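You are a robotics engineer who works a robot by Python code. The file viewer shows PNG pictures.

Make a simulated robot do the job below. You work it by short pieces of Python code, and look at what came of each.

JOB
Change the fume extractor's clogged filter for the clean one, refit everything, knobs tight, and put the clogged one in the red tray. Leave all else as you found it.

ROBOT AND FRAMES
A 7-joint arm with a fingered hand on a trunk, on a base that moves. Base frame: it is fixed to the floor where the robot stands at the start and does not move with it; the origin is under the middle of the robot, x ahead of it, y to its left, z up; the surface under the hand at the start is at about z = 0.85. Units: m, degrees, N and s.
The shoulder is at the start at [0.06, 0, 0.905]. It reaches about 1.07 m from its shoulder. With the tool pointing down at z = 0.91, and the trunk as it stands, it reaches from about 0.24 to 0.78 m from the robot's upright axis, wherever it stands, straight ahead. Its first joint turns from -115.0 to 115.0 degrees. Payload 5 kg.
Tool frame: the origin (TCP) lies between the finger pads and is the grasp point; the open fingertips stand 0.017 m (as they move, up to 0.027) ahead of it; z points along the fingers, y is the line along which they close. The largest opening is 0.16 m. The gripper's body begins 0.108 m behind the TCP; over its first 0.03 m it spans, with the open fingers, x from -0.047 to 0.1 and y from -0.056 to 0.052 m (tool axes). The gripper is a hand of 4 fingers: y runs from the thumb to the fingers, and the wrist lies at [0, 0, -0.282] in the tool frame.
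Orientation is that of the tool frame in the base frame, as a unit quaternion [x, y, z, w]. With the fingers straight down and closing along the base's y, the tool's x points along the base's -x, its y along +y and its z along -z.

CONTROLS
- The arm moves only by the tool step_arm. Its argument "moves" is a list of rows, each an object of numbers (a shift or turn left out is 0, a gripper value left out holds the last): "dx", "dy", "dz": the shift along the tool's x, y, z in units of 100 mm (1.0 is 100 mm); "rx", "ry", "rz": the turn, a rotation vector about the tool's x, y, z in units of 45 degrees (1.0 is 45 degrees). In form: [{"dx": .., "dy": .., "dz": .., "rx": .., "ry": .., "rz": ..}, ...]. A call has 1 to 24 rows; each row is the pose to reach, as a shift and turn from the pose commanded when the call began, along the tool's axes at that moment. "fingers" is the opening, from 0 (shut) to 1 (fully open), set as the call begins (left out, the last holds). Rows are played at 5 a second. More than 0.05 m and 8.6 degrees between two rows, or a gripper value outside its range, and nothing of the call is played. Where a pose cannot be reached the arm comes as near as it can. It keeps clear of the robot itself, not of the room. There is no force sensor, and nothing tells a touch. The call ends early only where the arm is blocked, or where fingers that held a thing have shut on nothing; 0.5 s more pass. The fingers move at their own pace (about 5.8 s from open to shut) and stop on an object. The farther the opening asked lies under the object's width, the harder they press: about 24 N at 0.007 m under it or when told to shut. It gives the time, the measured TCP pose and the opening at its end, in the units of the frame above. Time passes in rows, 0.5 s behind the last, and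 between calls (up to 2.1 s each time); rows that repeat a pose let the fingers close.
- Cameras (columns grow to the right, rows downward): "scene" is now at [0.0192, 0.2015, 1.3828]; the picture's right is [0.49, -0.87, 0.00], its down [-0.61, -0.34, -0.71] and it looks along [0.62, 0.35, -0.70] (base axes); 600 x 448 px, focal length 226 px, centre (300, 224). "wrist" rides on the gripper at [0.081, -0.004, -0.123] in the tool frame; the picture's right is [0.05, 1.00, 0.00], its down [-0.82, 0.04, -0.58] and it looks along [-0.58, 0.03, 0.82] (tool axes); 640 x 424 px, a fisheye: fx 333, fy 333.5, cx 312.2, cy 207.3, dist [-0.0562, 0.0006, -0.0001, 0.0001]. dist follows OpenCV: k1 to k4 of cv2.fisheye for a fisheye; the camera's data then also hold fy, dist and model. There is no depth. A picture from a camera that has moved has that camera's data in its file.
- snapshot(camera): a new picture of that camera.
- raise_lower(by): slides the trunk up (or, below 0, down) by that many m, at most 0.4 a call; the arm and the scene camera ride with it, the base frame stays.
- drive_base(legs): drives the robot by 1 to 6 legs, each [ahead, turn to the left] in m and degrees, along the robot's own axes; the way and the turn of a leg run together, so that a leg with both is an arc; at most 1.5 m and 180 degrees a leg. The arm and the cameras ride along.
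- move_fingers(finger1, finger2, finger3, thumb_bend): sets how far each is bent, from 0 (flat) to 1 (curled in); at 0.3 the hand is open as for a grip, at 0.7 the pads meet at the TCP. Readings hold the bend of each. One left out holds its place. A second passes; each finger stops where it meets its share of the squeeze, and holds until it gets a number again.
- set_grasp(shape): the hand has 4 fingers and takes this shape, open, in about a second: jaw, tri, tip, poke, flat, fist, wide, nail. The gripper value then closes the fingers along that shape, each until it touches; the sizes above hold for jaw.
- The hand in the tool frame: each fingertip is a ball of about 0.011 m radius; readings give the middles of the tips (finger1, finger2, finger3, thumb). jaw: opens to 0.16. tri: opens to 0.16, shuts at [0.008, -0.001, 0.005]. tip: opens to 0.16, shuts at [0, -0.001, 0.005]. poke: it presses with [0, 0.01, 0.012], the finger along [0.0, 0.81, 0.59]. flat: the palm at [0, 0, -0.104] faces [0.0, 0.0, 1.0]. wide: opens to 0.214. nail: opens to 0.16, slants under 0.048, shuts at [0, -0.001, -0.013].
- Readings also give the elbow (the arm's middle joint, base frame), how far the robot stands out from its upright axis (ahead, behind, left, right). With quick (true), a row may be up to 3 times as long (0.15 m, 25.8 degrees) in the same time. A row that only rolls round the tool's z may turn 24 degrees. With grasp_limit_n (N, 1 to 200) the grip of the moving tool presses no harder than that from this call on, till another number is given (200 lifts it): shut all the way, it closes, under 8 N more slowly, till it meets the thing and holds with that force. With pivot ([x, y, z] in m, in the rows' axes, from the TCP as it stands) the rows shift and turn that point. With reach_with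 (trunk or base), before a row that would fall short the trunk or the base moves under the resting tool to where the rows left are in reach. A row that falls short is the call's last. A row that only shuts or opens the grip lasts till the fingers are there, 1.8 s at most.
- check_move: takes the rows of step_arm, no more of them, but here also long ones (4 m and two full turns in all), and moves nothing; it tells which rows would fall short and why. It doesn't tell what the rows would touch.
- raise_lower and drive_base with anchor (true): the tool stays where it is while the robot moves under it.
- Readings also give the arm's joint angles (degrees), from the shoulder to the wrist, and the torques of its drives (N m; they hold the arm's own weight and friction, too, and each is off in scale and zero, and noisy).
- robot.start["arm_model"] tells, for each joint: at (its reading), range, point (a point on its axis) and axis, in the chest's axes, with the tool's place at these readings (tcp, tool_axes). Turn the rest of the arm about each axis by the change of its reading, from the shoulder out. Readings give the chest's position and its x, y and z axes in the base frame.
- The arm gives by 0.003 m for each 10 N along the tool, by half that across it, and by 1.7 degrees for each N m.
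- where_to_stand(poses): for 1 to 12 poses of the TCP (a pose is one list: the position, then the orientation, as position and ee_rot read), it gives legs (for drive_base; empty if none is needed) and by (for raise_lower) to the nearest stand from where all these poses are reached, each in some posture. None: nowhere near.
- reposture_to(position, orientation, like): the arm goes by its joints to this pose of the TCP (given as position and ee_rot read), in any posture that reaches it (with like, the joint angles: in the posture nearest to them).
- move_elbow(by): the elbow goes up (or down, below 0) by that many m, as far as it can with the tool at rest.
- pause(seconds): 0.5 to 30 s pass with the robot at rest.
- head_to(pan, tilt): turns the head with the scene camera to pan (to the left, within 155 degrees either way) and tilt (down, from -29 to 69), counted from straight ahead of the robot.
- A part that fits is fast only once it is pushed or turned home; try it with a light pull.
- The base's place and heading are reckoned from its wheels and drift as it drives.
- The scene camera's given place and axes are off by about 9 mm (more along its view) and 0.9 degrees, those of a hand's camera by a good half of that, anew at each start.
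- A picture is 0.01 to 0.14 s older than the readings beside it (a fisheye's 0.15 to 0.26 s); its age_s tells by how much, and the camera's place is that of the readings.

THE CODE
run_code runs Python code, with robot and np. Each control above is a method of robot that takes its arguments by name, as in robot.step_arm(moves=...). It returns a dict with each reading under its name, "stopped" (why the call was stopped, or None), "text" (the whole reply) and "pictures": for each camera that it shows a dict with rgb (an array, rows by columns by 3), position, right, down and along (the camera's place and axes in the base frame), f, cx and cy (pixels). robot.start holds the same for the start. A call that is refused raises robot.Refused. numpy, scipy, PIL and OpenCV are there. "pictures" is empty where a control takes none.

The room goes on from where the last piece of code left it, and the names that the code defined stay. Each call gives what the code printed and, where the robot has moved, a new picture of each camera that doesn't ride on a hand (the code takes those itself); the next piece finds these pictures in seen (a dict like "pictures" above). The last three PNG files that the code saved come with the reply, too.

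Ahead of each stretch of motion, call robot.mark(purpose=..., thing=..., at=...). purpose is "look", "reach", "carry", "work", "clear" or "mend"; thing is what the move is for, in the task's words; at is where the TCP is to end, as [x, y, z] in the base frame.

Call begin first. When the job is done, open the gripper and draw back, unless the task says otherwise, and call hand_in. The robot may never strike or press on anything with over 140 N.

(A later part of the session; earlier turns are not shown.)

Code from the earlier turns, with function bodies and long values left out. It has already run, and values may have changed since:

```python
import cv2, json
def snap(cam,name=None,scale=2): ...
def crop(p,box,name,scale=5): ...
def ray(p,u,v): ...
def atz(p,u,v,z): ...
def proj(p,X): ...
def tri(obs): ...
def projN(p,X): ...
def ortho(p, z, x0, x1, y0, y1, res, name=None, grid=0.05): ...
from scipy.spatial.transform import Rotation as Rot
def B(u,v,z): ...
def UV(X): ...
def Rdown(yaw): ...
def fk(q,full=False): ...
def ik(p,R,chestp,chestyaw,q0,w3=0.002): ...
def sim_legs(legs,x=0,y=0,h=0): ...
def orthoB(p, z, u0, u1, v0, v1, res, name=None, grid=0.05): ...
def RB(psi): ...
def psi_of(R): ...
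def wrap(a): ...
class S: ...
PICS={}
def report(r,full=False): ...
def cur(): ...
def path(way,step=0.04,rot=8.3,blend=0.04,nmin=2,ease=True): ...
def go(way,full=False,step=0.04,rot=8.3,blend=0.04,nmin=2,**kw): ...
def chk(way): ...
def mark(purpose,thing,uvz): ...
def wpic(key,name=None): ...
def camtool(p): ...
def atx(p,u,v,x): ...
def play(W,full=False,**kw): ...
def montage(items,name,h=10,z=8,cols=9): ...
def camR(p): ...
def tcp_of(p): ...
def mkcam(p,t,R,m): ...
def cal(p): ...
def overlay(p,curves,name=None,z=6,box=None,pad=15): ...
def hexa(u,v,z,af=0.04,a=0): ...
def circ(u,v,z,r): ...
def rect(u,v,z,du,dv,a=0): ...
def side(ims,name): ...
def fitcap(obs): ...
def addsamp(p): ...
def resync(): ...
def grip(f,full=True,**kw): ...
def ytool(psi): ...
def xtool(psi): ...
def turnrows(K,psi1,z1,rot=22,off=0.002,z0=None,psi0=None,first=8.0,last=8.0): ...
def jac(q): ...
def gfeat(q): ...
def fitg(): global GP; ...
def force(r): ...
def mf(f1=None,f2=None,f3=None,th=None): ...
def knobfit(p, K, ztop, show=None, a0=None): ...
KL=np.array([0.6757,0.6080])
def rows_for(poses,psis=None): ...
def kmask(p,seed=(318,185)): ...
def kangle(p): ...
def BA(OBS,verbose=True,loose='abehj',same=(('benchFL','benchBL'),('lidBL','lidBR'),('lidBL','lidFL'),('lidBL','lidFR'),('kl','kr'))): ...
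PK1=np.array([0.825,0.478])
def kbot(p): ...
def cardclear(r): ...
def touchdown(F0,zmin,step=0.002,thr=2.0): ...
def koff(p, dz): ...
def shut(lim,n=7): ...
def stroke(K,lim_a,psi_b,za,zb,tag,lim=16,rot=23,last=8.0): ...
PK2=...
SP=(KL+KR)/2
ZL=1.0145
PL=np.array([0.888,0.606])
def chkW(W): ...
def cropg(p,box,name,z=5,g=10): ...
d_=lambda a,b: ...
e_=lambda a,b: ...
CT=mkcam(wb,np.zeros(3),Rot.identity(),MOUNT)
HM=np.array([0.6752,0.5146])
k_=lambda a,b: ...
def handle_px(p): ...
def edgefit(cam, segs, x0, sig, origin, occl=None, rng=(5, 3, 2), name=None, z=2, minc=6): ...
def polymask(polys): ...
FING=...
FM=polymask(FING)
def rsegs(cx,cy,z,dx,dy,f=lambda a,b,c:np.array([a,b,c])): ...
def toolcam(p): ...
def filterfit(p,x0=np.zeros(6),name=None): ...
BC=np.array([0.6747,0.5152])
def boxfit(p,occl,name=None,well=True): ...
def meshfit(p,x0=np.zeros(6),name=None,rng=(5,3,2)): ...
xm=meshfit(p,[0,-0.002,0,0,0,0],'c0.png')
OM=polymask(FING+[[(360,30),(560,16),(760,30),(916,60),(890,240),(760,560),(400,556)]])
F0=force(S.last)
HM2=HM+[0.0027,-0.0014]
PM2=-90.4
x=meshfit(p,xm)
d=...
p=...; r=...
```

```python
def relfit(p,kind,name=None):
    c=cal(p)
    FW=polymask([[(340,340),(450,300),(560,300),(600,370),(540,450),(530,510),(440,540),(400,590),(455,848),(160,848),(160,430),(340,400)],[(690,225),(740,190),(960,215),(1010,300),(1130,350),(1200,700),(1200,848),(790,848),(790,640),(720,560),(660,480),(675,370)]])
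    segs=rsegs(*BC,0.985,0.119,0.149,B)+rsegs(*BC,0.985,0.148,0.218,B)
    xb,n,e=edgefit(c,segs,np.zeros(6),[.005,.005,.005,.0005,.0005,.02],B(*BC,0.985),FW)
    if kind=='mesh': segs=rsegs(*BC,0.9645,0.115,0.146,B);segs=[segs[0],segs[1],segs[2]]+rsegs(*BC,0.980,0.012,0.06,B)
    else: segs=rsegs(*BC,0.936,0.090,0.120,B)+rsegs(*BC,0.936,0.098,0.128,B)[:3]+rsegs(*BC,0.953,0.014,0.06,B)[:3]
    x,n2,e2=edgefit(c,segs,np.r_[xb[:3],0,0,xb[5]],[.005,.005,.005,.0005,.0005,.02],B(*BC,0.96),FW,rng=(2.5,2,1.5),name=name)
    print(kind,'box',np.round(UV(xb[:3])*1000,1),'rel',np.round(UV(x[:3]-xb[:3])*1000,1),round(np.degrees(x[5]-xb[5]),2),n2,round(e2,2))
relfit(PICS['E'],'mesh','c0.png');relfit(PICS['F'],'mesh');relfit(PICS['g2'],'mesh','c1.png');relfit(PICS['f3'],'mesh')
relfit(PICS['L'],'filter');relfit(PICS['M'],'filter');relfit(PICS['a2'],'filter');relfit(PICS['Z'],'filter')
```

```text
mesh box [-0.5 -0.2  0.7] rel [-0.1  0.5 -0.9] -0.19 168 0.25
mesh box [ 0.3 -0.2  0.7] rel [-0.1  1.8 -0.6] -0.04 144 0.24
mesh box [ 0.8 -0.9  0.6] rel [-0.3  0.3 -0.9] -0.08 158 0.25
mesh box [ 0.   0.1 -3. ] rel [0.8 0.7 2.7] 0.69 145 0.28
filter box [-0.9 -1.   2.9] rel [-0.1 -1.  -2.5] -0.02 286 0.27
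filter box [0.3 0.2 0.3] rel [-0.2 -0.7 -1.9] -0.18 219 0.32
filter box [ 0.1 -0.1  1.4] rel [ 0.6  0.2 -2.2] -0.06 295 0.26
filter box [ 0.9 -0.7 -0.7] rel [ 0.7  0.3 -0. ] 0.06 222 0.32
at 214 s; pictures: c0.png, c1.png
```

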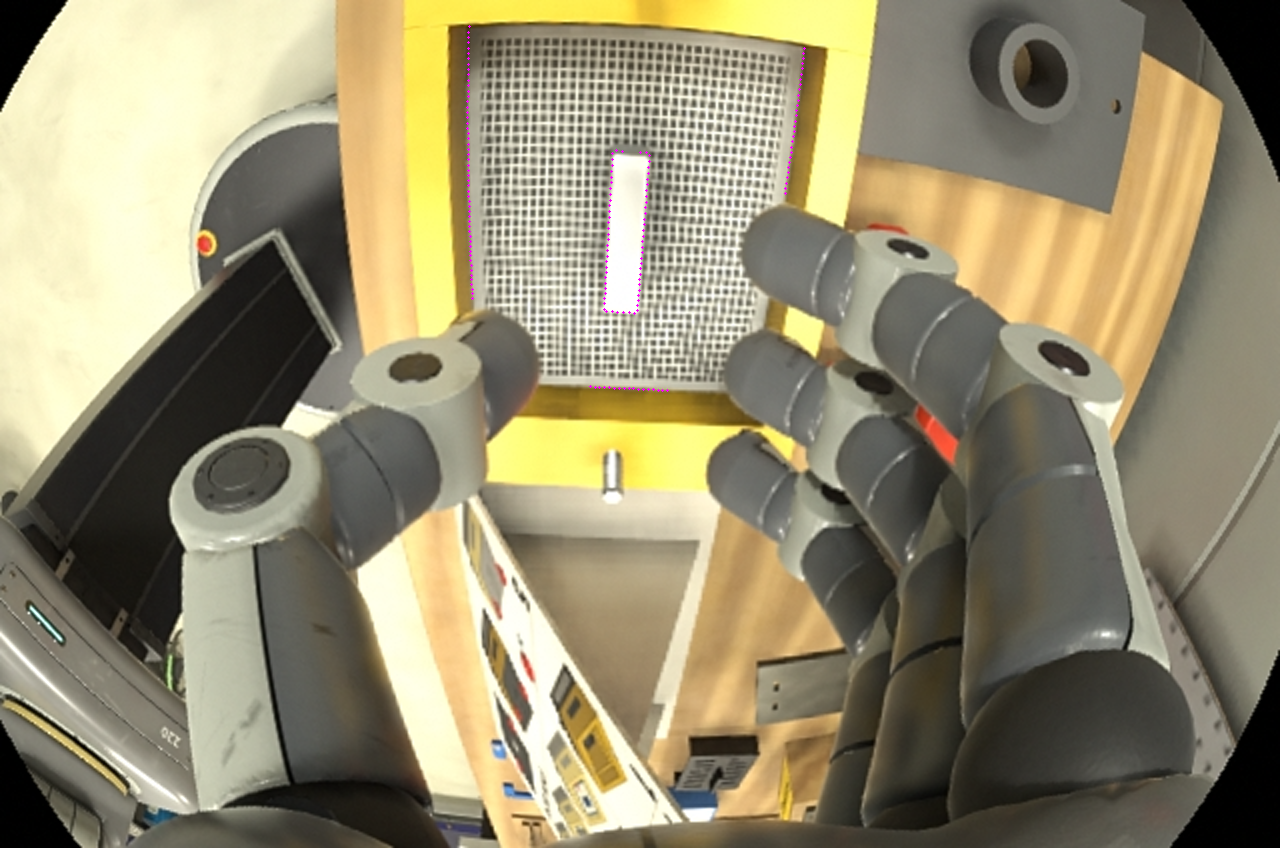

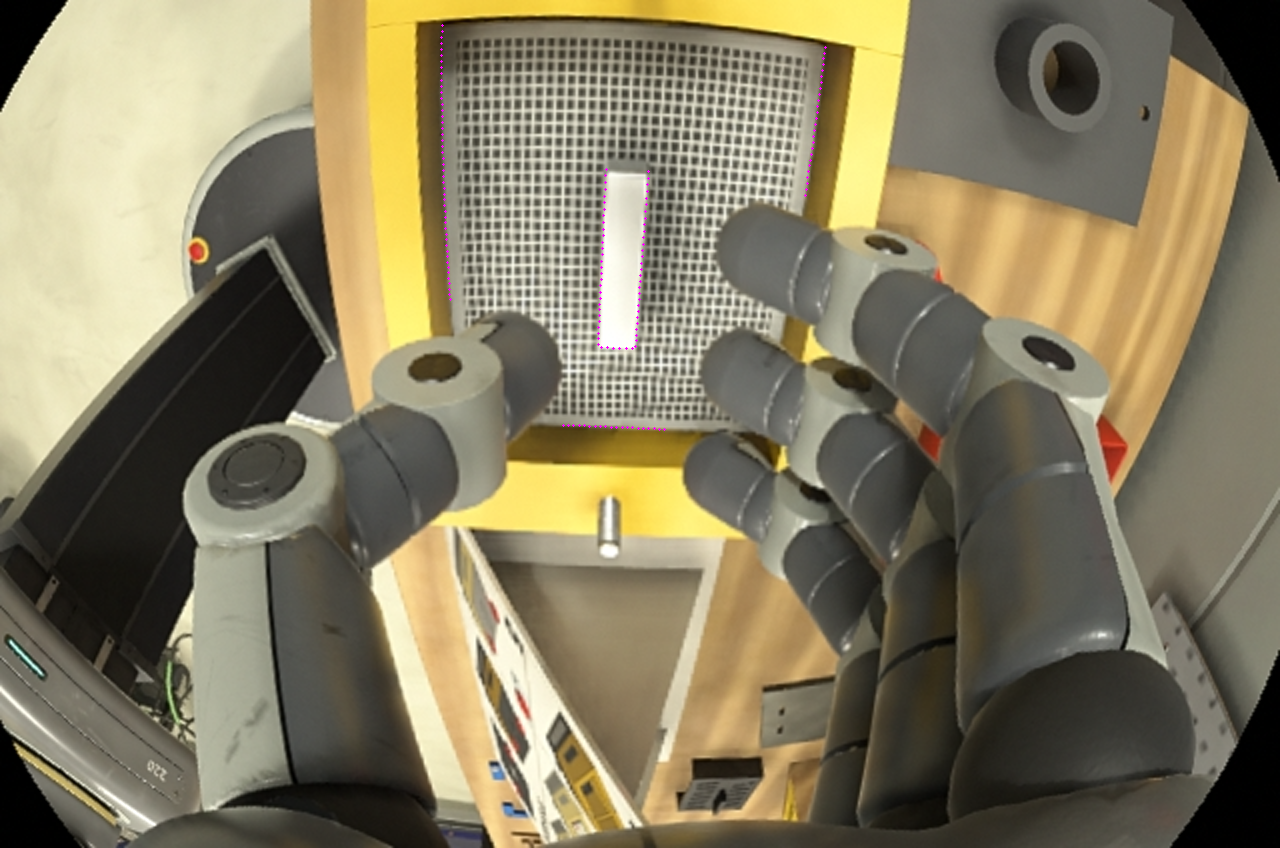

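```python
r=play([(PL[0]+0.0003,PL[1]+0.0015,0.8775,-180)]*9,True,fingers=0.0,grasp_limit_n=20);print(force(r))
t=np.array(r['fingertips'])
if t[0,1]<0.028 and t[2,1]<0.028 and t[1,1]>0.03:
    mark("carry","lid",(*SP,ZL))
    c0=cur()
    W=[(c0[0],c0[1],z,-180) for z in(0.882,0.893)]
    r=play(W+[(c0[0],c0[1],0.915,-180),(c0[0],c0[1],0.935,-180)]);print(force(r))
    W=list(path([(*PL,1.08,-180),(0.76,0.55,1.088,-130),(*SP,1.085,-90),(*SP,1.056,-90)],step=0.036,rot=8.4,blend=0.035))+[(*SP,1.049,-90),(*SP,1.047,-90)]
    if r['opening']>0.035 and chkW(W):
        r=play(W,True);print(force(r))
        p=wpic('i2','wi2.png')
```

```text
t 216.1 uvz [0.888  0.6078 0.8766] err mm [-0.3  0.3 -0.9] rot err [-0.26 -0.19 -0.07] open 0.0461 stopped None
   q [-13.6, 71.1, -6.0, 44.7, -15.3, 76.0, 99.9] tau [1.77, -39.21, -2.24, -10.38, -0.16, 0.33, -0.2] chest z 1.205
   tips [[0.0298, 0.0258, 0.0063], [-0.0001, 0.04, 0.0059], [-0.0293, 0.0206, 0.0061], [0.0009, -0.0407, 0.0036]] bend [0.62, 0.55, 0.65, 0.56]
[-0.0727  0.0672  0.3492  0.0255]
t 217.3 uvz [0.8866 0.6097 0.9338] err mm [-1.7  2.2 -1.2] rot err [-0.13 -0.09 -0.07] open 0.0421 stopped None
   q [-14.0, 66.7, -7.0, 44.9, -16.5, 81.3, 97.9] tau [1.56, -40.82, -2.83, -11.9, -0.39, 0.42, -0.27] chest z 1.205
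[-0.3843 -0.7282  3.7586  0.1127]
18 every row is in reach
t 221.3 uvz [0.6768 0.5159 1.0466] err mm [ 1.   0.5 -0.4] rot err [-0.07  0.09 -0.08] open 0.0416 stopped None
   q [-7.0, 24.4, 10.6, 104.5, -21.7, 60.5, 26.2] tau [2.19, -26.06, -0.38, -10.92, -0.36, 0.26, -0.03] chest z 1.2053
   tips [[0.0293, 0.023, 0.0057], [0.0, 0.0383, 0.0062], [-0.0301, 0.0195, 0.0064], [-0.0002, -0.0381, 0.0044]] bend [0.64, 0.56, 0.66, 0.57]
[ 0.8992 -0.2647  3.9949 -0.1235]
at 221 s; pictures: scene, wi2.png
```

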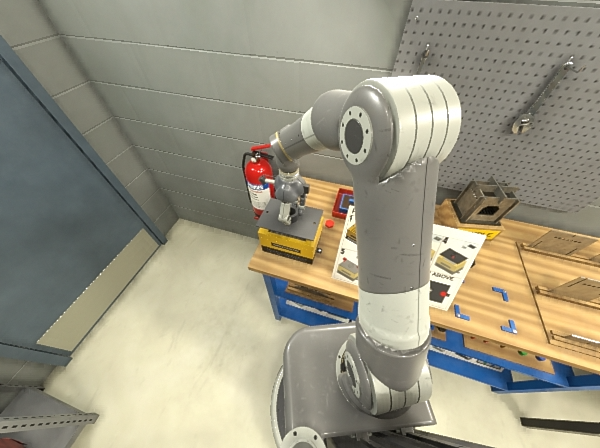

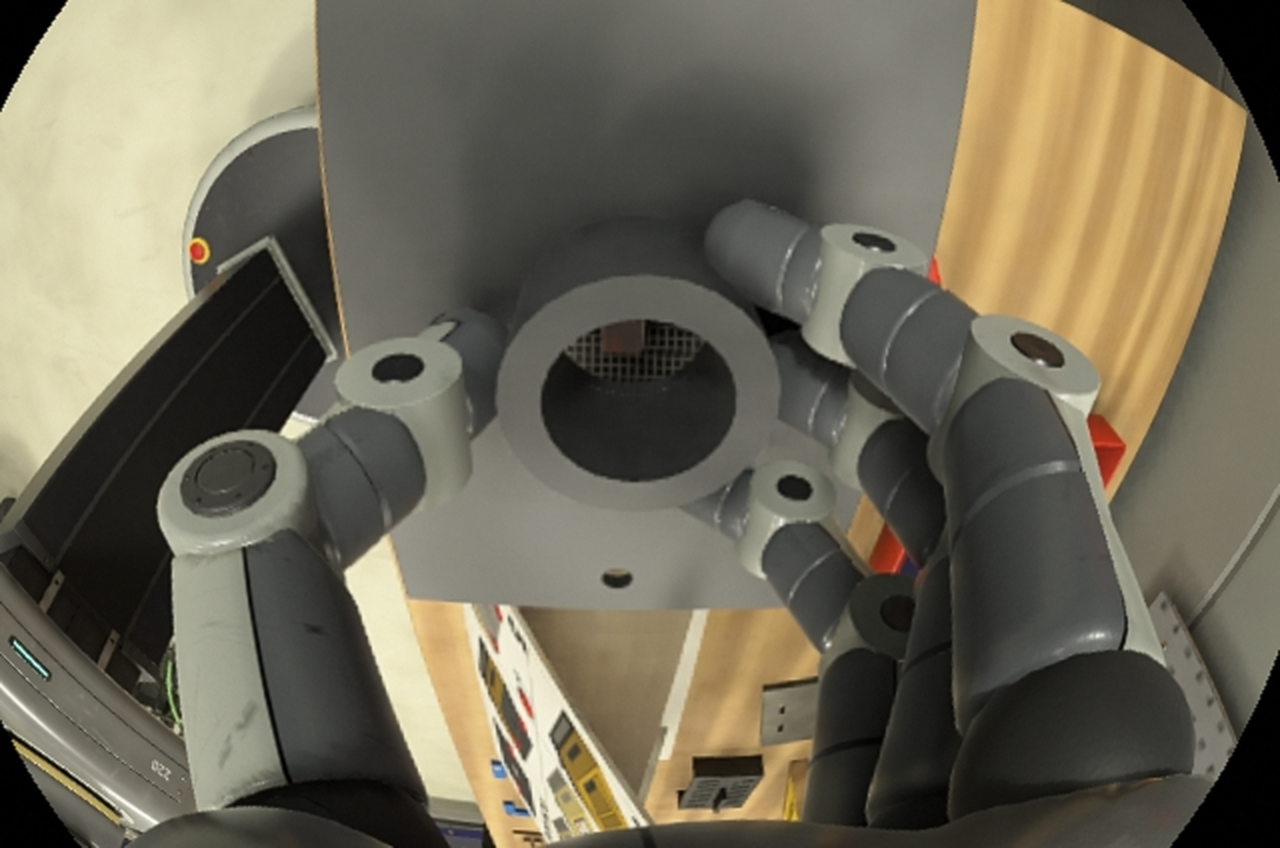

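```python
FL=polymask([[(325,340),(440,300),(520,300),(520,420),(480,510),(400,530),(370,590),(455,848),(150,848),(150,430),(320,400)],[(690,225),(740,190),(940,215),(990,300),(1110,350),(1200,700),(1200,848),(790,848),(790,640),(720,560),(660,480),(675,370)]])
def circsegs(cx,cy,z,r,n=24):
    c=[np.array([cx+r*np.cos(t),cy+r*np.sin(t),z]) for t in np.linspace(0,2*np.pi,n+1)];return [(c[i],c[i+1]) for i in range(n)]
def lidfit(p,name=None):
    segs=rsegs(0,0,0.023,0.218,0.148)[1:]+circsegs(0,0,-0.010,0.029)+circsegs(0,0,-0.010,0.020)
    x,n,e=edgefit(toolcam(p),segs,np.zeros(6),[.005,.005,.003,.03,.03,.05],(0,0,0.023),FL,name=name,minc=3);print('lid',np.round(x[:3]*1000,2),np.round(np.degrees(x[3:]),2),n,round(e,2));return x
p=wpic('i2')
xz=lidfit(PICS['z']);xa=lidfit(PICS['A']);xl=lidfit(p,'c0.png')
for k,uv in[('g2',(309,175.2)),('i2',(311,176.2))]:
    q=PICS[k];print(k,(UV(atz(cal(q),*uv,0.9795))-UV(tcp_of(q)[0]))*1000)
boxfit(PICS['g2'],FM,well=False)
a=[cv2.resize(PICS[k]['rgb'][150:200,280:350],None,fx=7,fy=7,interpolation=cv2.INTER_CUBIC) for k in('g2','i2')]
a[1]=np.clip(a[1].astype(float)*2,0,255).astype(np.uint8)
a.append(cv2.resize(PICS['z']['rgb'][275:325,290:330],None,fx=9,fy=9,interpolation=cv2.INTER_CUBIC))
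side(a,'c1.png')
print('hole',atz(CT,300.2,289,0.023),atz(CT,317,289.5,0.023))
```

```text
lid [ 0.52  0.36 -0.64] [-0.09  0.19  0.25] 223 0.25
lid [ 0.53  0.39 -0.51] [0.17 0.31 0.18] 223 0.25
lid [ 1.77  0.16 -1.96] [0.95 0.16 0.06] 219 0.27
g2 [ -2.3875 -29.4628 -64.5313]
i2 [ -0.7929 -31.8396 -67.2313]
box shift [ 0.85 -0.88  0.62] [ 0.02  0.   -0.13] 267 0.25 box-tcp mm [-2.43  1.17] rel yaw -0.12
hole [-0.092  -0.0051  0.023 ] [-0.0921  0.0061  0.023 ]
at 221 s; pictures: c0.png, c1.png
```

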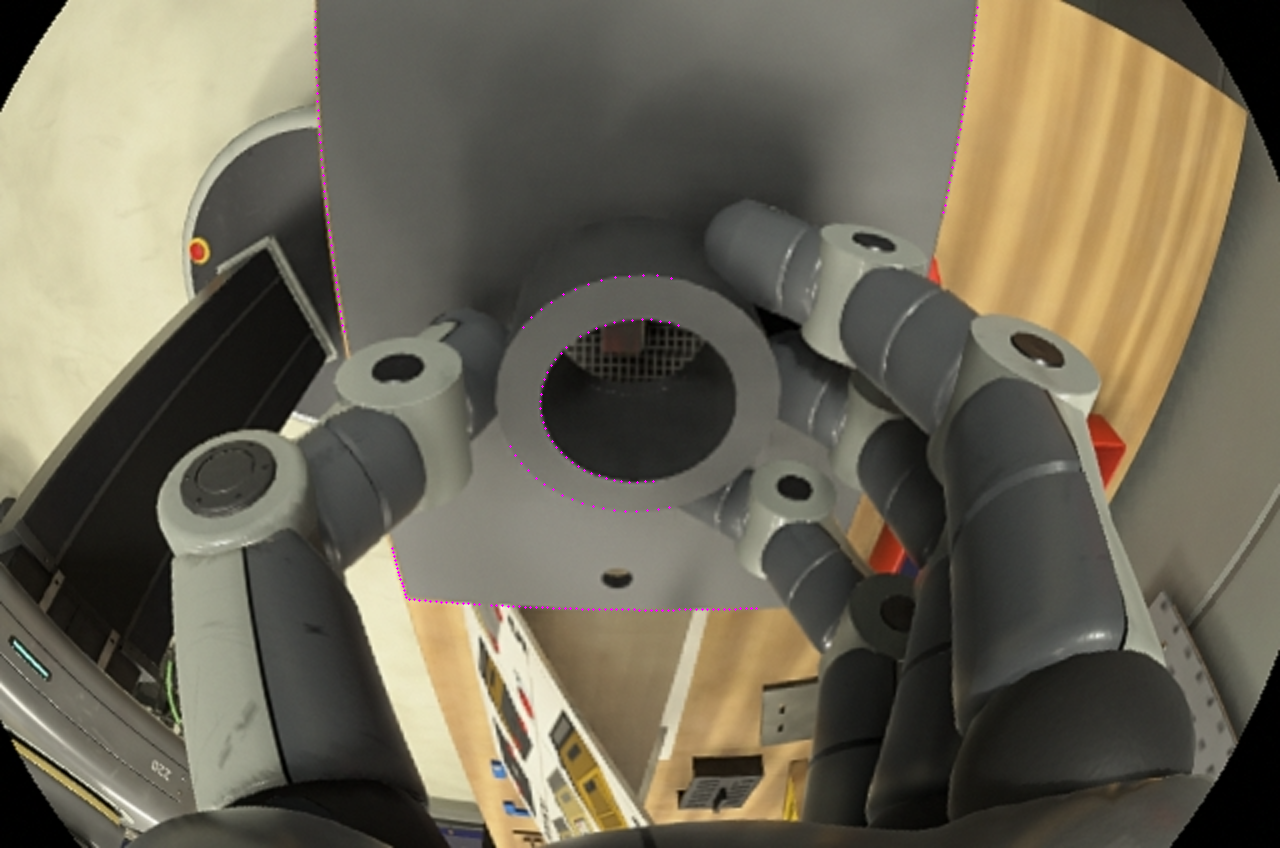

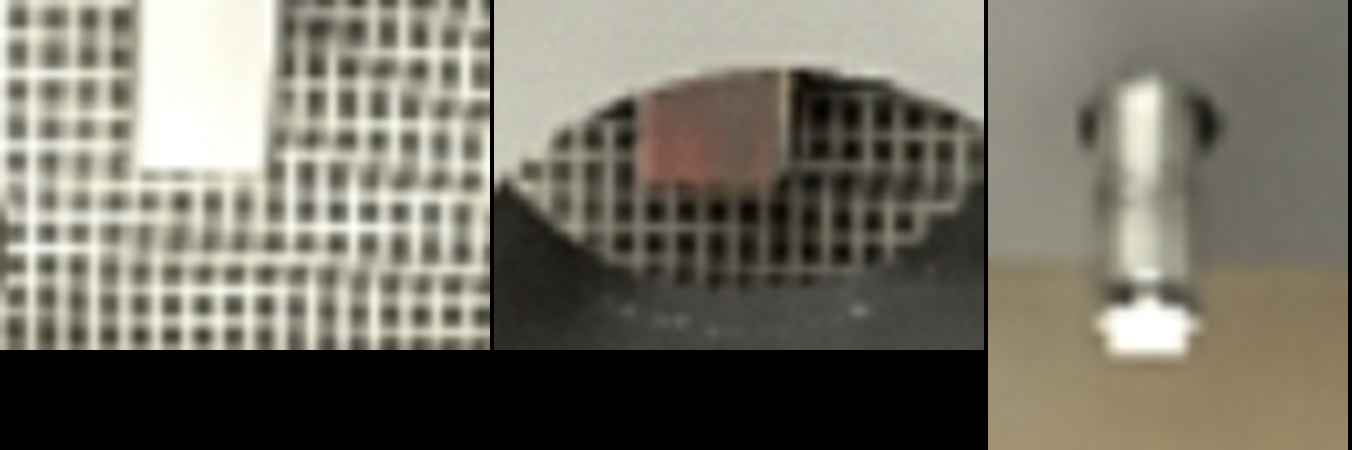

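```python
F0=force(S.last)
LP=np.array([0.6753,0.5128]);PLd=-90.25
r=play([(*LP,z,PLd) for z in(1.045,1.042,1.038,1.034,1.031,1.030)]);d=force(r)-F0;print(d)
p=wpic('j2','wj2.png');x=lidfit(p)
if d[2]>-3.5 and np.abs(np.degrees(x[3:5]-xl[3:5])).max()<1.2:
    r=play([(*LP,z,PLd) for z in(1.026,1.020,1.015,1.0125,1.0115)]);d=force(r)-F0;print(d)
    p=wpic('k2','wk2.png');x=lidfit(p)
crop(snap('scene'),(230,150,360,280),'c0.png',7)
```

```text
t 222.8 uvz [0.6753 0.5122 1.0293] err mm [ 0.  -0.6 -0.7] rot err [-0.07  0.09  0.17] open 0.0416 stopped None
   q [-7.0, 25.4, 10.4, 105.8, -21.1, 57.7, 27.2] tau [2.23, -25.84, -0.08, -9.91, -0.16, 0.18, -0.22] chest z 1.2053
[-0.4386  0.5574 -1.5541  0.1334]
lid [ 1.58  0.26 -1.74] [ 0.75  0.12 -0.03] 221 0.24
t 223.9 uvz [0.6754 0.5127 1.0126] err mm [ 0.1 -0.1  1.1] rot err [-0.03 -0.16  0.17] open 0.0416 stopped None
   q [-7.3, 27.0, 10.1, 106.4, -20.8, 54.9, 28.4] tau [0.99, -24.24, -0.91, -7.0, -0.04, 0.61, -0.12] chest z 1.2054
[-1.8866 -0.5783 -6.0225  0.0423]
lid [ 1.55  0.32 -1.76] [0.33 0.15 0.04] 215 0.25
at 224 s; pictures: scene, wj2.png, wk2.png, c0.png
```

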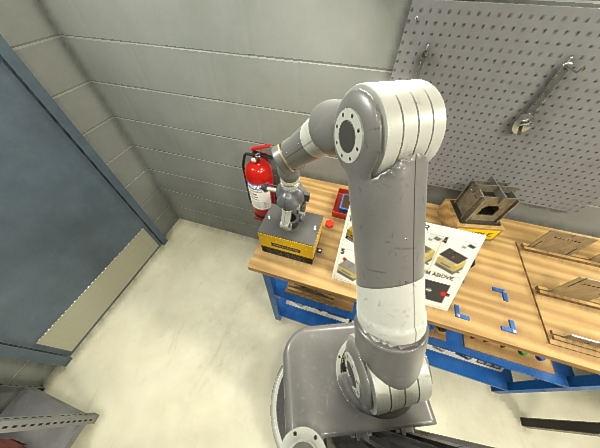

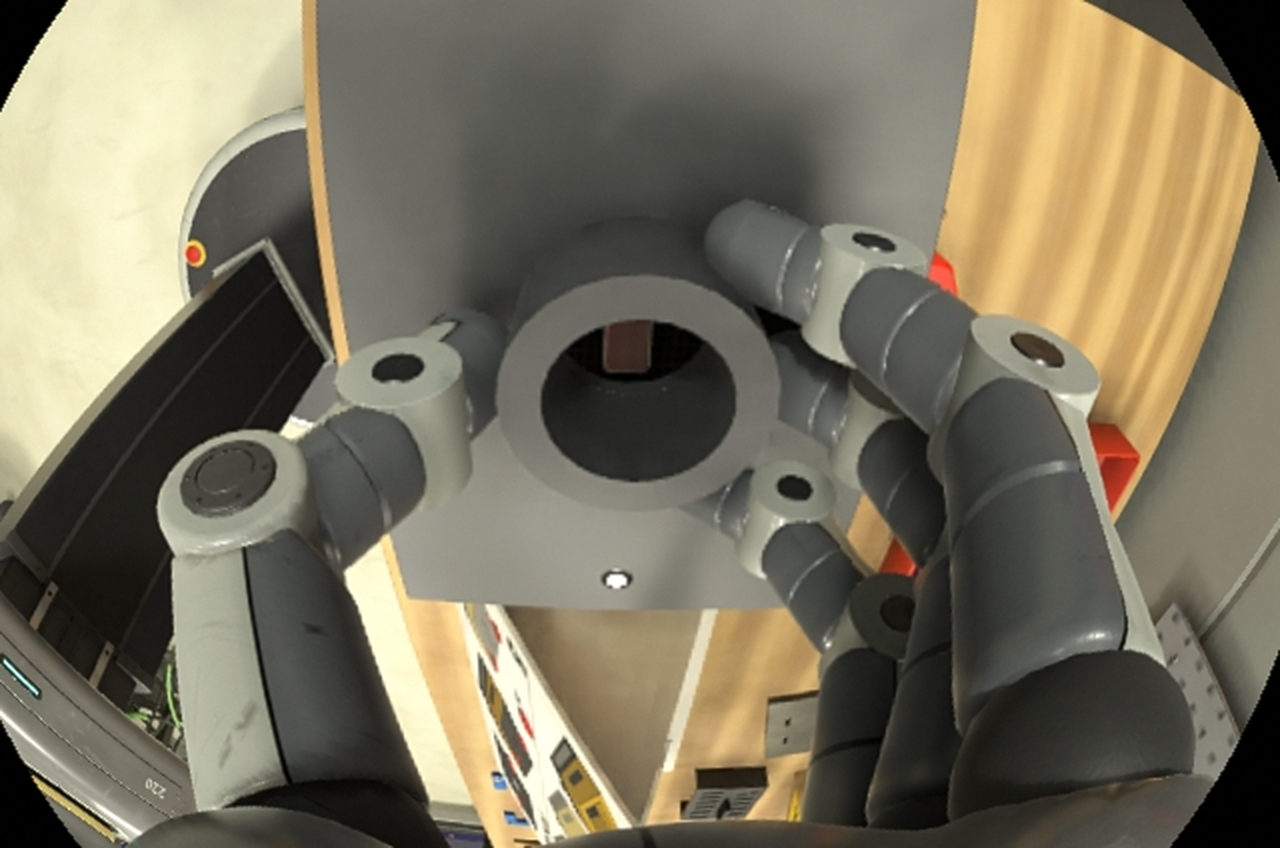

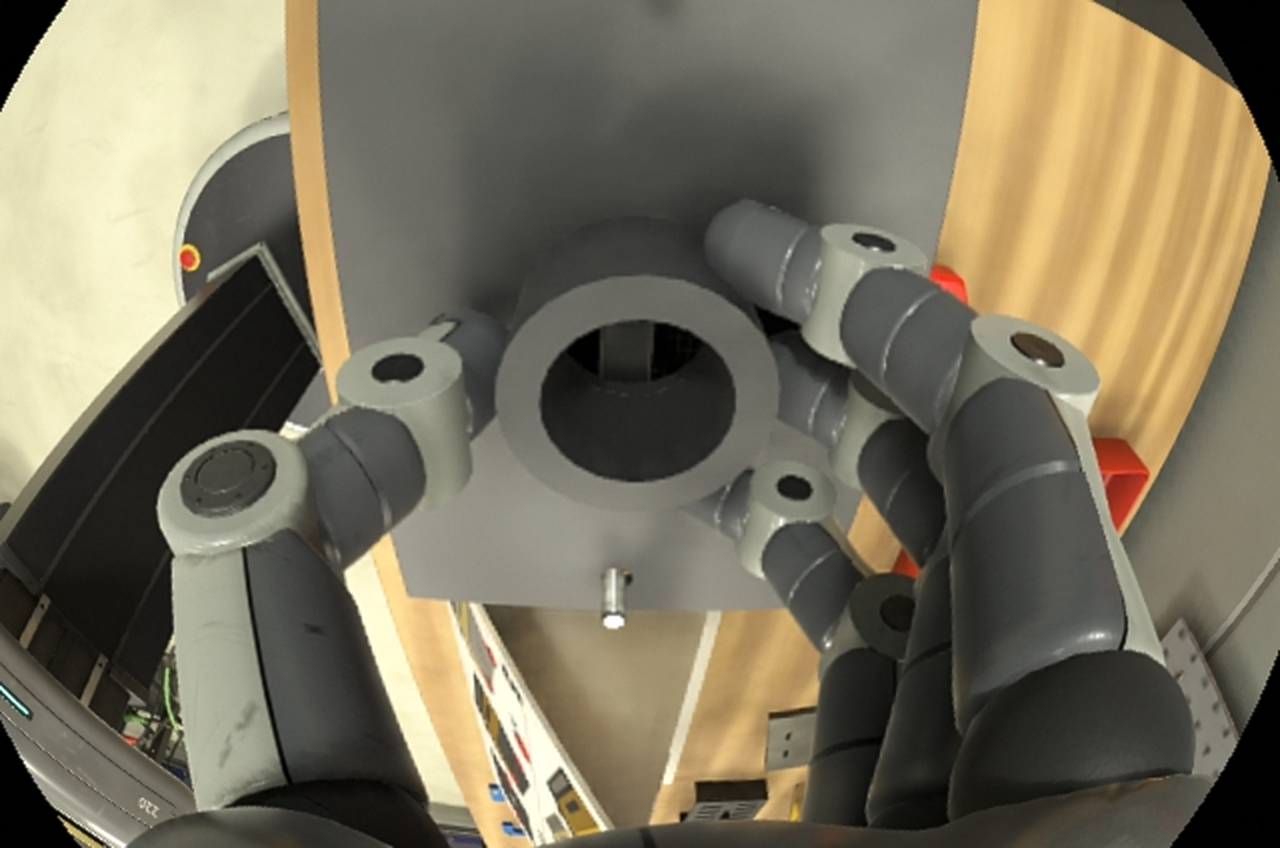

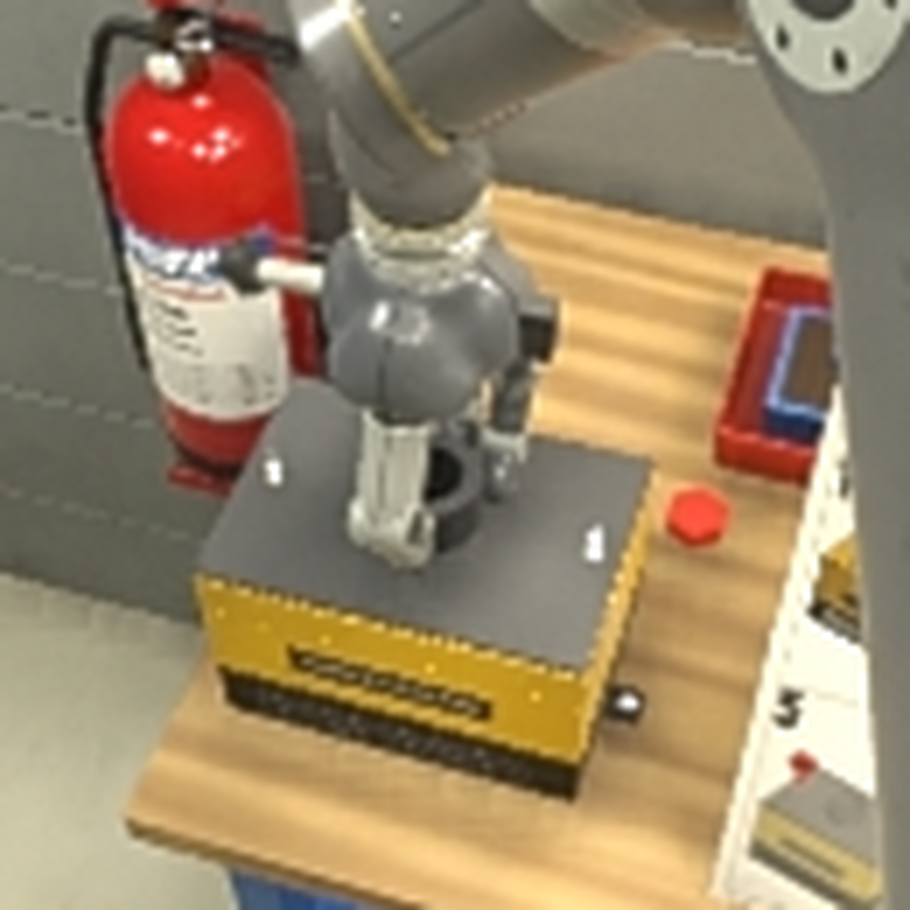

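```python
mark("clear","lid",(*LP,1.07))
r=play([(*LP,1.0128,PLd)]*4,True,fingers=0.074/0.16)
t=np.array(r['fingertips'])
X=atz(CT,*kmask(PICS['s'])[0],0.004);K1=PK1+X[0]*xtool(-180)+X[1]*ytool(-180)
X=atz(CT,*kmask(PICS['s2'])[0],0.0055);K2=PK2+X[0]*xtool(-180)+X[1]*ytool(-180);print(K1,K2)
if t[1,1]>0.043 and t[3,1]<-0.045 and t[0,1]>0.033 and t[2,1]>0.033:
    mark("reach","left knob",(*K1,0.874))
    r=go([(*LP,1.07,PLd),(0.72,0.505,1.085,-135)],step=0.03,blend=0.03)
    p=wpic('l2','wl2.png')
    W=list(path([(K1[0],K1[1]+0.001,1.075,-180),(K1[0],K1[1]+0.001,0.895,-180)],step=0.038,blend=0.04))+[(K1[0],K1[1]+0.001,z,-180) for z in(0.881,0.875,0.874)]
    if chkW(W):
        r=play(W,True,fingers=0.052/0.16);print(force(r))
        p=wpic('m2','wm2.png');print(koff(p,0.006),kangle(p),kmask(p)[:2])
```

```text
t 225.1 uvz [0.6747 0.5135 1.0112] err mm [-0.6  0.7 -1.6] rot err [0.03 0.16 0.07] open 0.0748 stopped None
   q [-7.2, 27.1, 10.1, 106.4, -20.7, 55.0, 28.3] tau [2.07, -25.29, -1.21, -8.49, -0.26, 0.08, -0.08] chest z 1.2053
   tips [[0.0297, 0.0463, 0.0067], [-0.0006, 0.0495, 0.0056], [-0.0302, 0.0471, 0.0059], [0.0002, -0.0503, 0.004]] bend [0.52, 0.5, 0.52, 0.51]
[0.8242 0.4748] [0.8149 0.3831]
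t 227.0 uvz [0.7186 0.5043 1.0836] err mm [-1.4 -0.7 -1.4] rot err [-0.1   0.45  0.12] open 0.0742 stopped None
   q [-11.5, 25.2, 0.7, 96.7, -19.0, 68.7, 60.5] tau [2.68, -25.9, -0.92, -10.5, -0.4, 0.3, -0.21] chest z 1.2053
14 every row is in reach
t 230.1 uvz [0.8233 0.4757 0.8727] err mm [-0.9 -0.1 -1.3] rot err [0.06 0.34 0.04] open 0.0517 stopped None
   q [-9.2, 52.3, -7.1, 84.2, -5.2, 51.5, 97.4] tau [2.67, -33.51, -2.76, -8.19, -0.14, 0.34, -0.19] chest z 1.2046
   tips [[0.0293, 0.0373, 0.0067], [-0.0004, 0.0357, 0.0064], [-0.0301, 0.0366, 0.0077], [-0.0005, -0.038, 0.0039]] bend [0.57, 0.57, 0.57, 0.57]
[ 0.1023 -0.3311  0.1374 -0.0405]
(array([-0.0004, -0.0014]), array([-0.0004,  0.0014])) -3.198735715770523 (array([319.9014, 184.6988]), 6457.5)
at 230 s; pictures: scene, wl2.png, wm2.png
```

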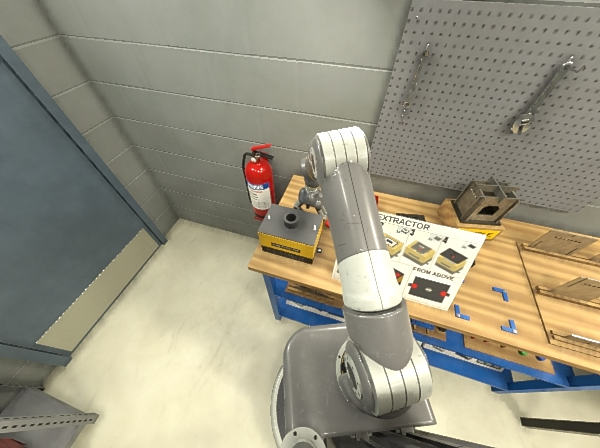

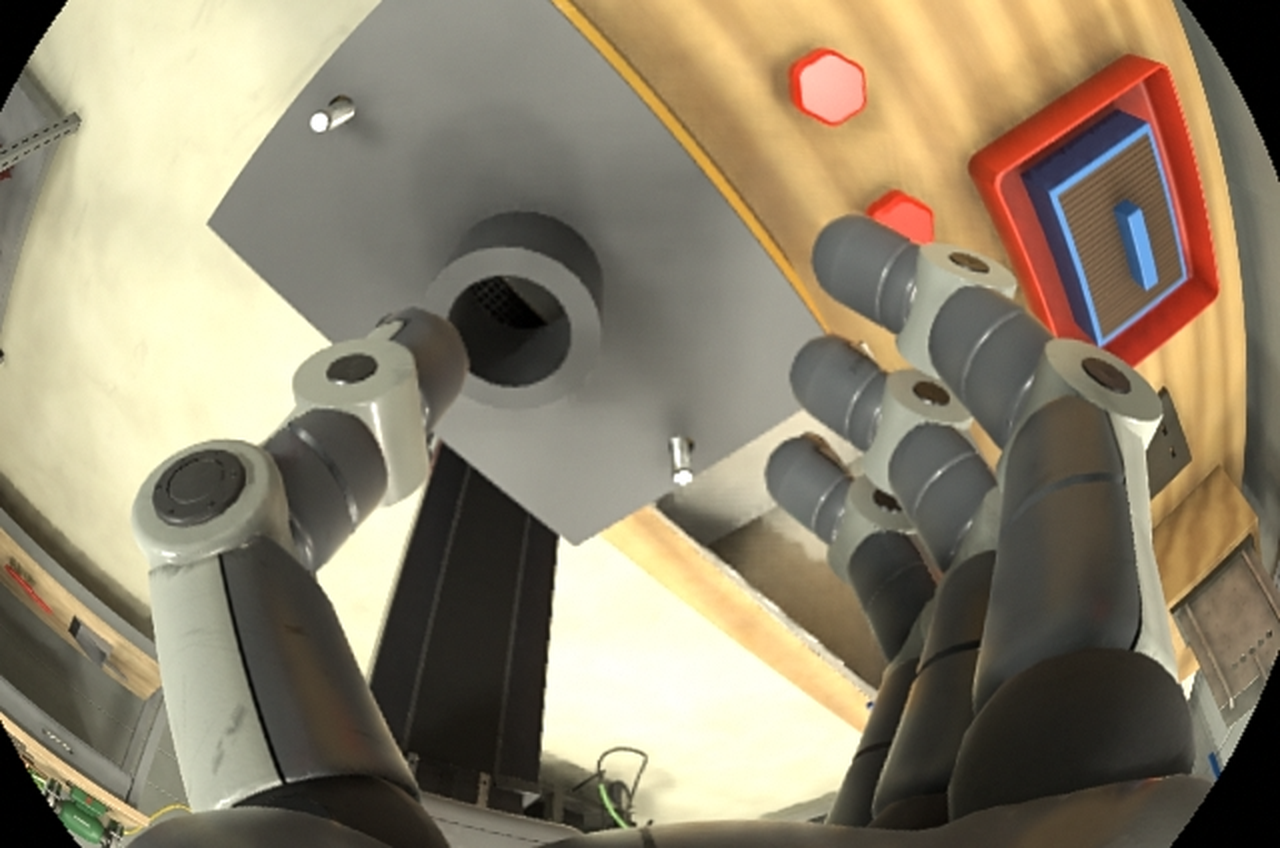

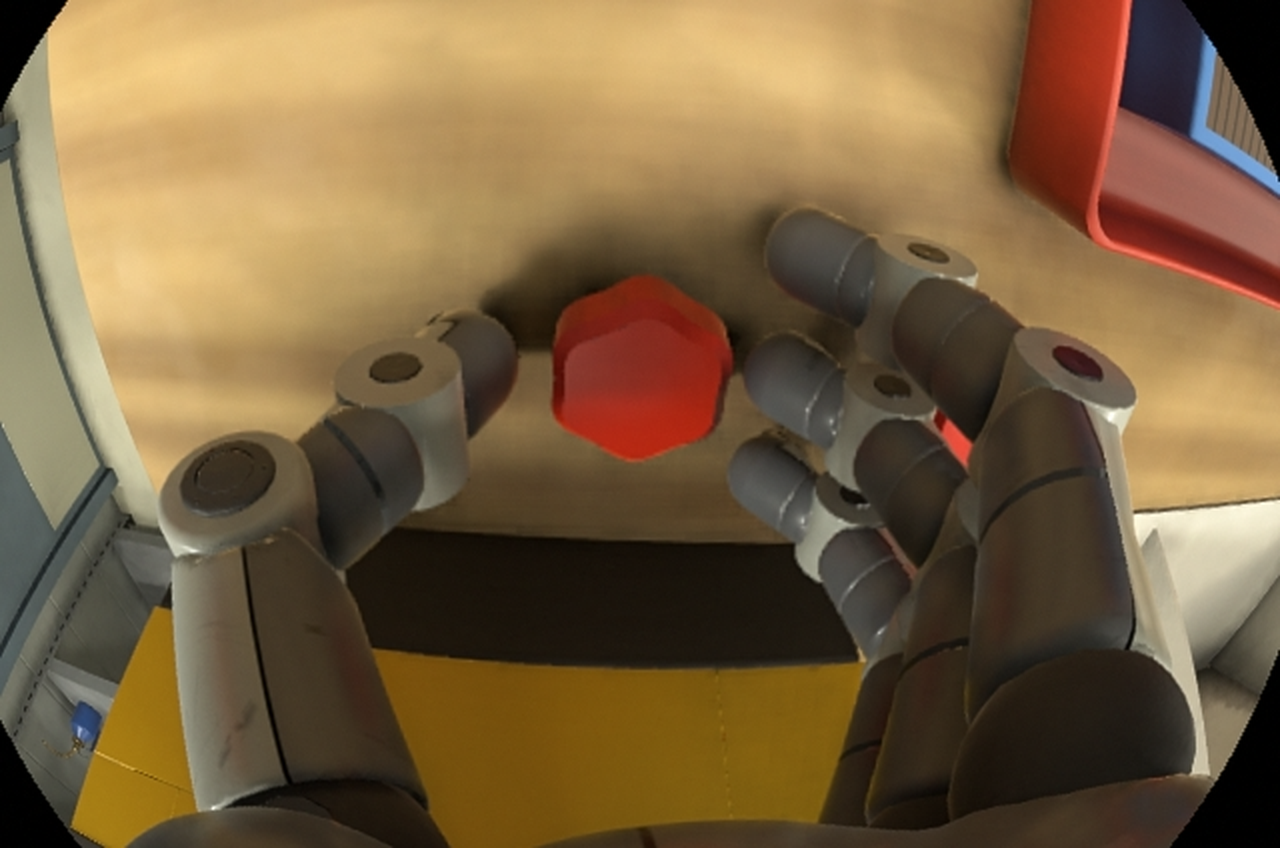

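```python
r=shut(16,8)
p=wpic('n2','wn2.png');print(kbot(p))
t=np.array(r['fingertips'])
if t[1,1]>0.026 and t[3,1]<-0.023 and abs(kbot(p)[2]-231)<5:
    mark("carry","left knob",(*KL,1.019))
    KLh=KL-0.003*ytool(120)
    c0=cur()
    W=[(c0[0],c0[1],0.881,-180)]+list(path([(c0[0],c0[1],1.02,-180),(0.80,0.51,1.08,-150),(0.70,0.595,1.08,60),(*KLh,1.055,120)],step=0.032,rot=22,blend=0.03))+[(*KLh,1.045,120),(*KLh,1.043,120)]
    if chkW(W):
        r=play(W,True,quick=True);print(force(r))
        p=wpic('o3','wo3.png');print(kbot(p))
        crop(snap('scene'),(230,150,340,270),'c0.png',8)
```

```text
t 233.9 uvz [0.8233 0.4757 0.8731] err mm [-0.9 -0.1 -0.9] rot err [0.04 0.23 0.15] open 0.0199 stopped None
   q [-9.2, 52.3, -7.1, 84.2, -5.2, 51.5, 97.4] tau [1.6, -33.07, -2.54, -7.9, -0.23, 0.31, -0.21] chest z 1.2046
   tips [[0.0305, 0.0026, 0.0036], [-0.0001, 0.034, 0.007], [-0.0298, 0.0011, 0.0029], [-0.0001, -0.0243, 0.0027]] bend [0.73, 0.58, 0.73, 0.63]
   F [-0.1 -0.1 -0.7  0. ]
[288.5 375.5 231.5]
23 every row is in reach
t 239.0 uvz [0.6785 0.6115 1.0438] err mm [0.2 2.  0.8] rot err [-0.26  0.22 -0.05] open 0.017 stopped None
   q [10.9, 42.2, 49.1, 91.4, -55.5, 74.2, -161.1] tau [2.15, -27.23, 5.71, -7.91, -0.13, 0.27, -0.04] chest z 1.2073
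   tips [[0.0296, 0.0013, 0.0038], [0.0001, 0.0315, 0.0063], [-0.0293, 0.0, 0.0023], [-0.0003, -0.0256, 0.0041]] bend [0.73, 0.59, 0.74, 0.64]
[ 0.0619  0.2205 -1.1602 -0.1159]
[275.5 375.5 231.5]
at 239 s; pictures: scene, wn2.png, wo3.png, c0.png
```

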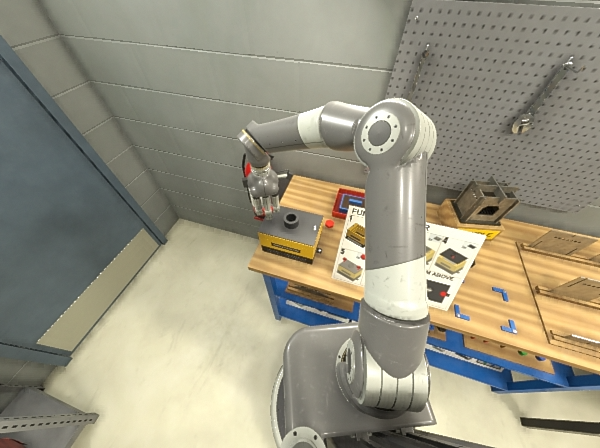

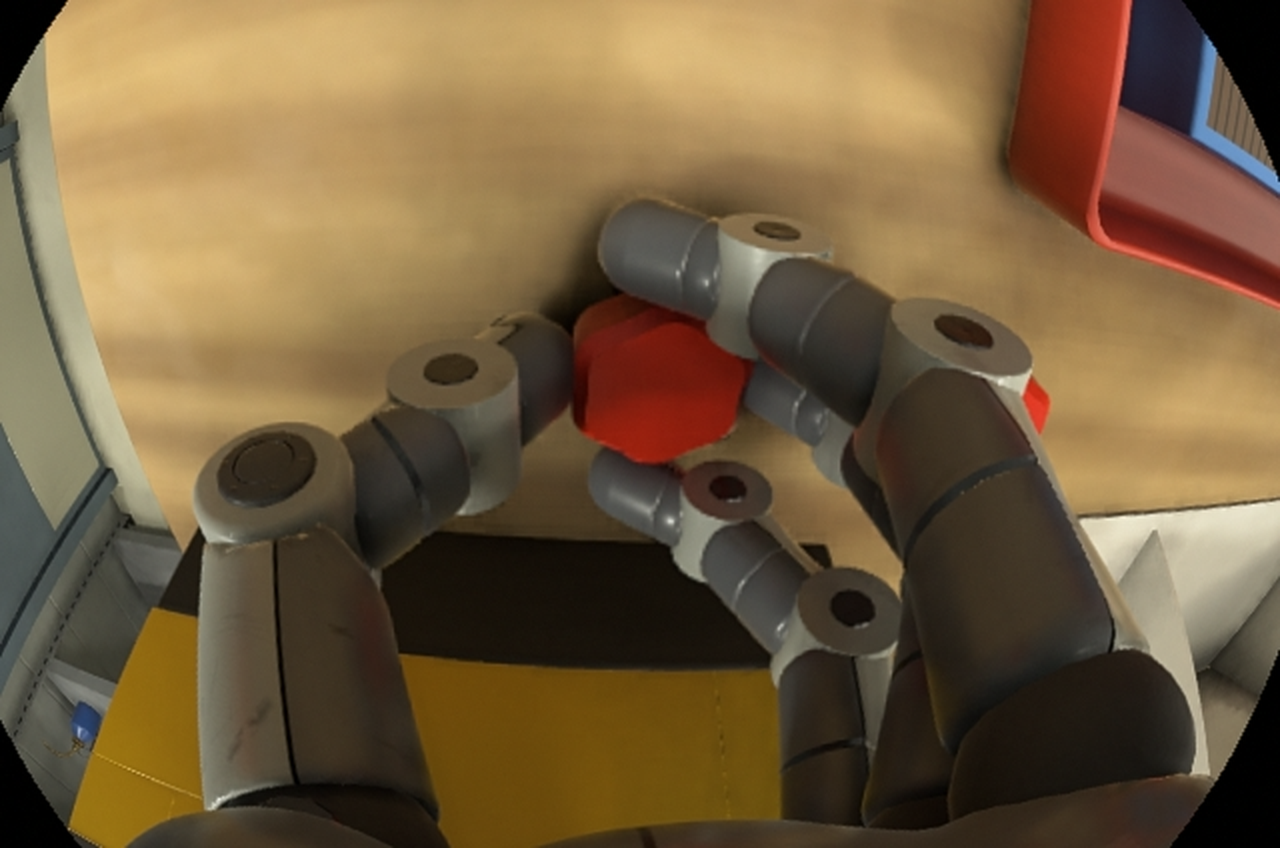

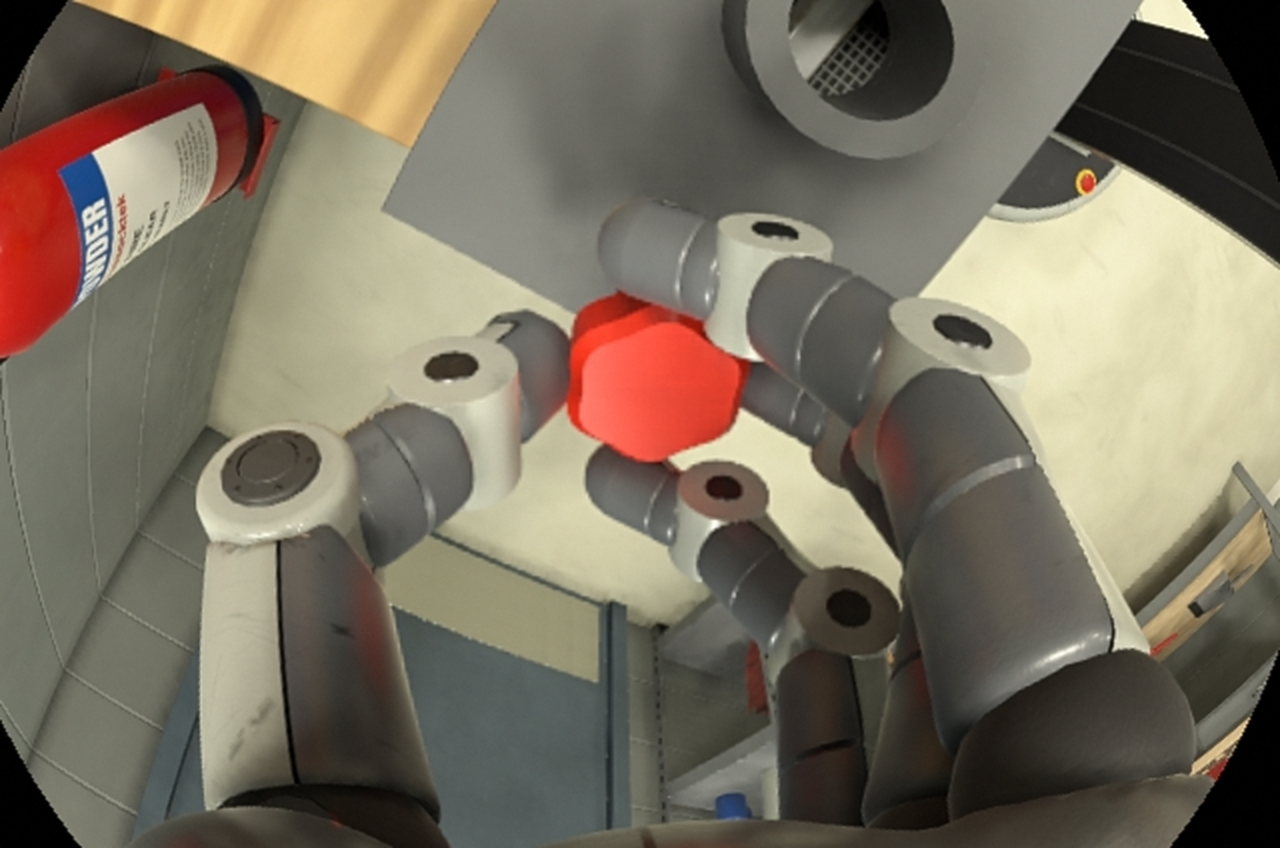

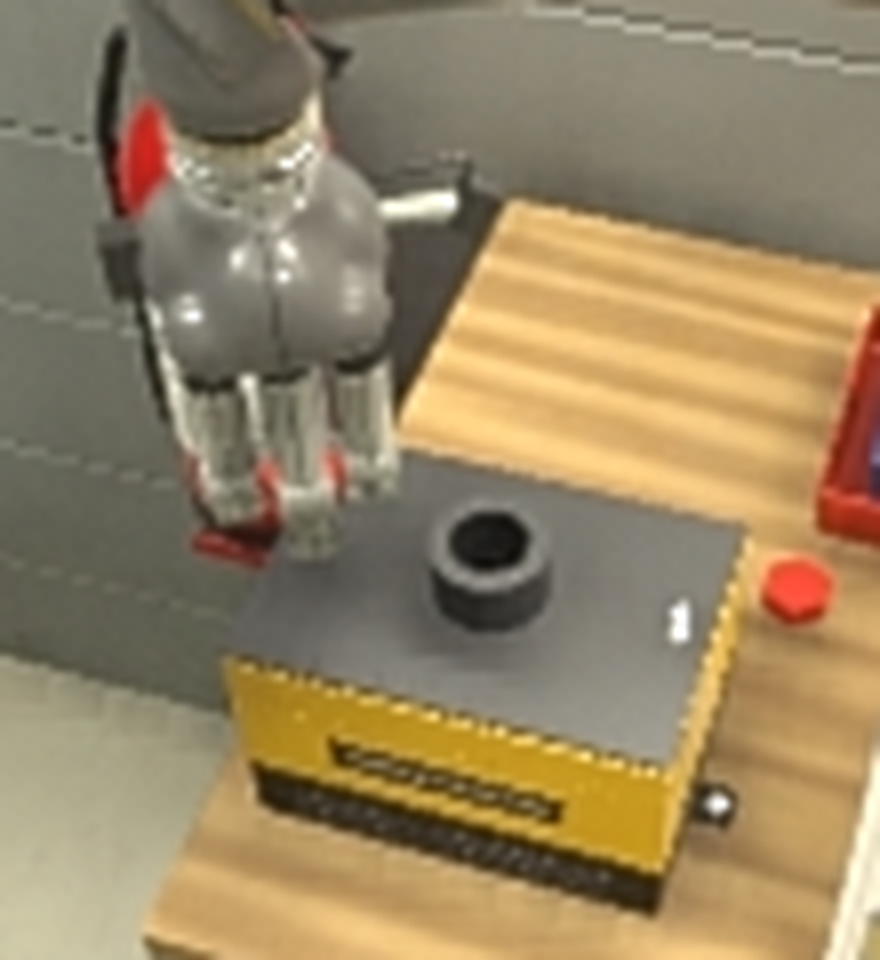

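```python
p=wpic('o3')
def lobes(R0,A,z,t0,t1,n=None):
    ts=np.radians(np.linspace(t0,t1,n or int(abs(t1-t0)/10)+1));c=[np.array([(R0+A*np.cos(6*t))*np.cos(t),(R0+A*np.cos(6*t))*np.sin(t),z]) for t in ts];return [(c[i],c[i+1]) for i in range(len(c)-1)]
FK=polymask([[(570,190),(900,190),(900,380),(760,372),(700,345),(680,325),(590,296)],[(440,300),(560,300),(560,345),(552,420),(440,500)]])
def ksegs(Rt=0.0177,Rs=0.0198,A=0.0011,ch=0.002,h=0.0125): return lobes(Rt,A,0,-110,110)+lobes(Rs,A,ch,80,280)+lobes(Rs,A,ch,-70,70)+lobes(Rs,A,h,-65,65)
def kfit(p,x0,occl=FK,name=None,segs=None,quiet=False):
    x,n,e=edgefit(toolcam(p),segs or ksegs(),np.array(x0,float),[.004,.004,.003,.15,.15,.2],(0,0,0),occl,rng=(2.5,2,1.5,1.5),minc=4)
    hub=Rot.from_rotvec(x[3:]).apply([0,0,0.0255])+x[:3]
    if not quiet: print('knob top',np.round(x[:3]*1000,2),'rot',np.round(np.degrees(x[3:]),1),'hub',np.round(hub*1000,2),n,round(e,2))
    im=cv2.resize(p['rgb'][125:245,260:390],None,fx=4,fy=4,interpolation=cv2.INTER_CUBIC)
    for a,b in (segs or ksegs()):
        q=(projN(toolcam(p),Rot.from_rotvec(x[3:]).apply([a,b])+x[:3])-[260,125])*4;cv2.circle(im,tuple(np.round(q[0]).astype(int)),1,(0,255,255),-1)
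    return x,hub,im
ims=[]
ims.append(kfit(PICS['l'],[0,0.0003,-0.001,0,0,0],None)[2])
ims.append(kfit(PICS['o'],[0,0.0024,-0.002,0,0,0])[2])
ims.append(kfit(PICS['p'],[0,0.0036,-0.002,0,0,0])[2])
xk,hub,im=kfit(p,[0,0.0047,-0.002,0,0,0.03]);
side(ims,'c0.png');side([im,cv2.resize(p['rgb'][125:245,260:390],None,fx=4,fy=4,interpolation=cv2.INTER_CUBIC)],'c1.png')
```

```text
knob top [ 1.47  0.01 -4.92] rot [0.2 0.8 0.2] hub [ 1.81 -0.1  20.58] 162 0.28
knob top [ 0.26  2.98 -3.75] rot [ 3.9 -1.1  1.2] hub [-0.22  1.23 21.68] 106 0.28
knob top [ 0.42  4.13 -4.48] rot [ 2.9 -0.7  0.4] hub [ 0.11  2.83 20.98] 104 0.3
knob top [ 0.35  5.21 -4.16] rot [3.4 0.1 3. ] hub [ 0.44  3.7  21.3 ] 99 0.3
at 239 s; pictures: c0.png, c1.png
```

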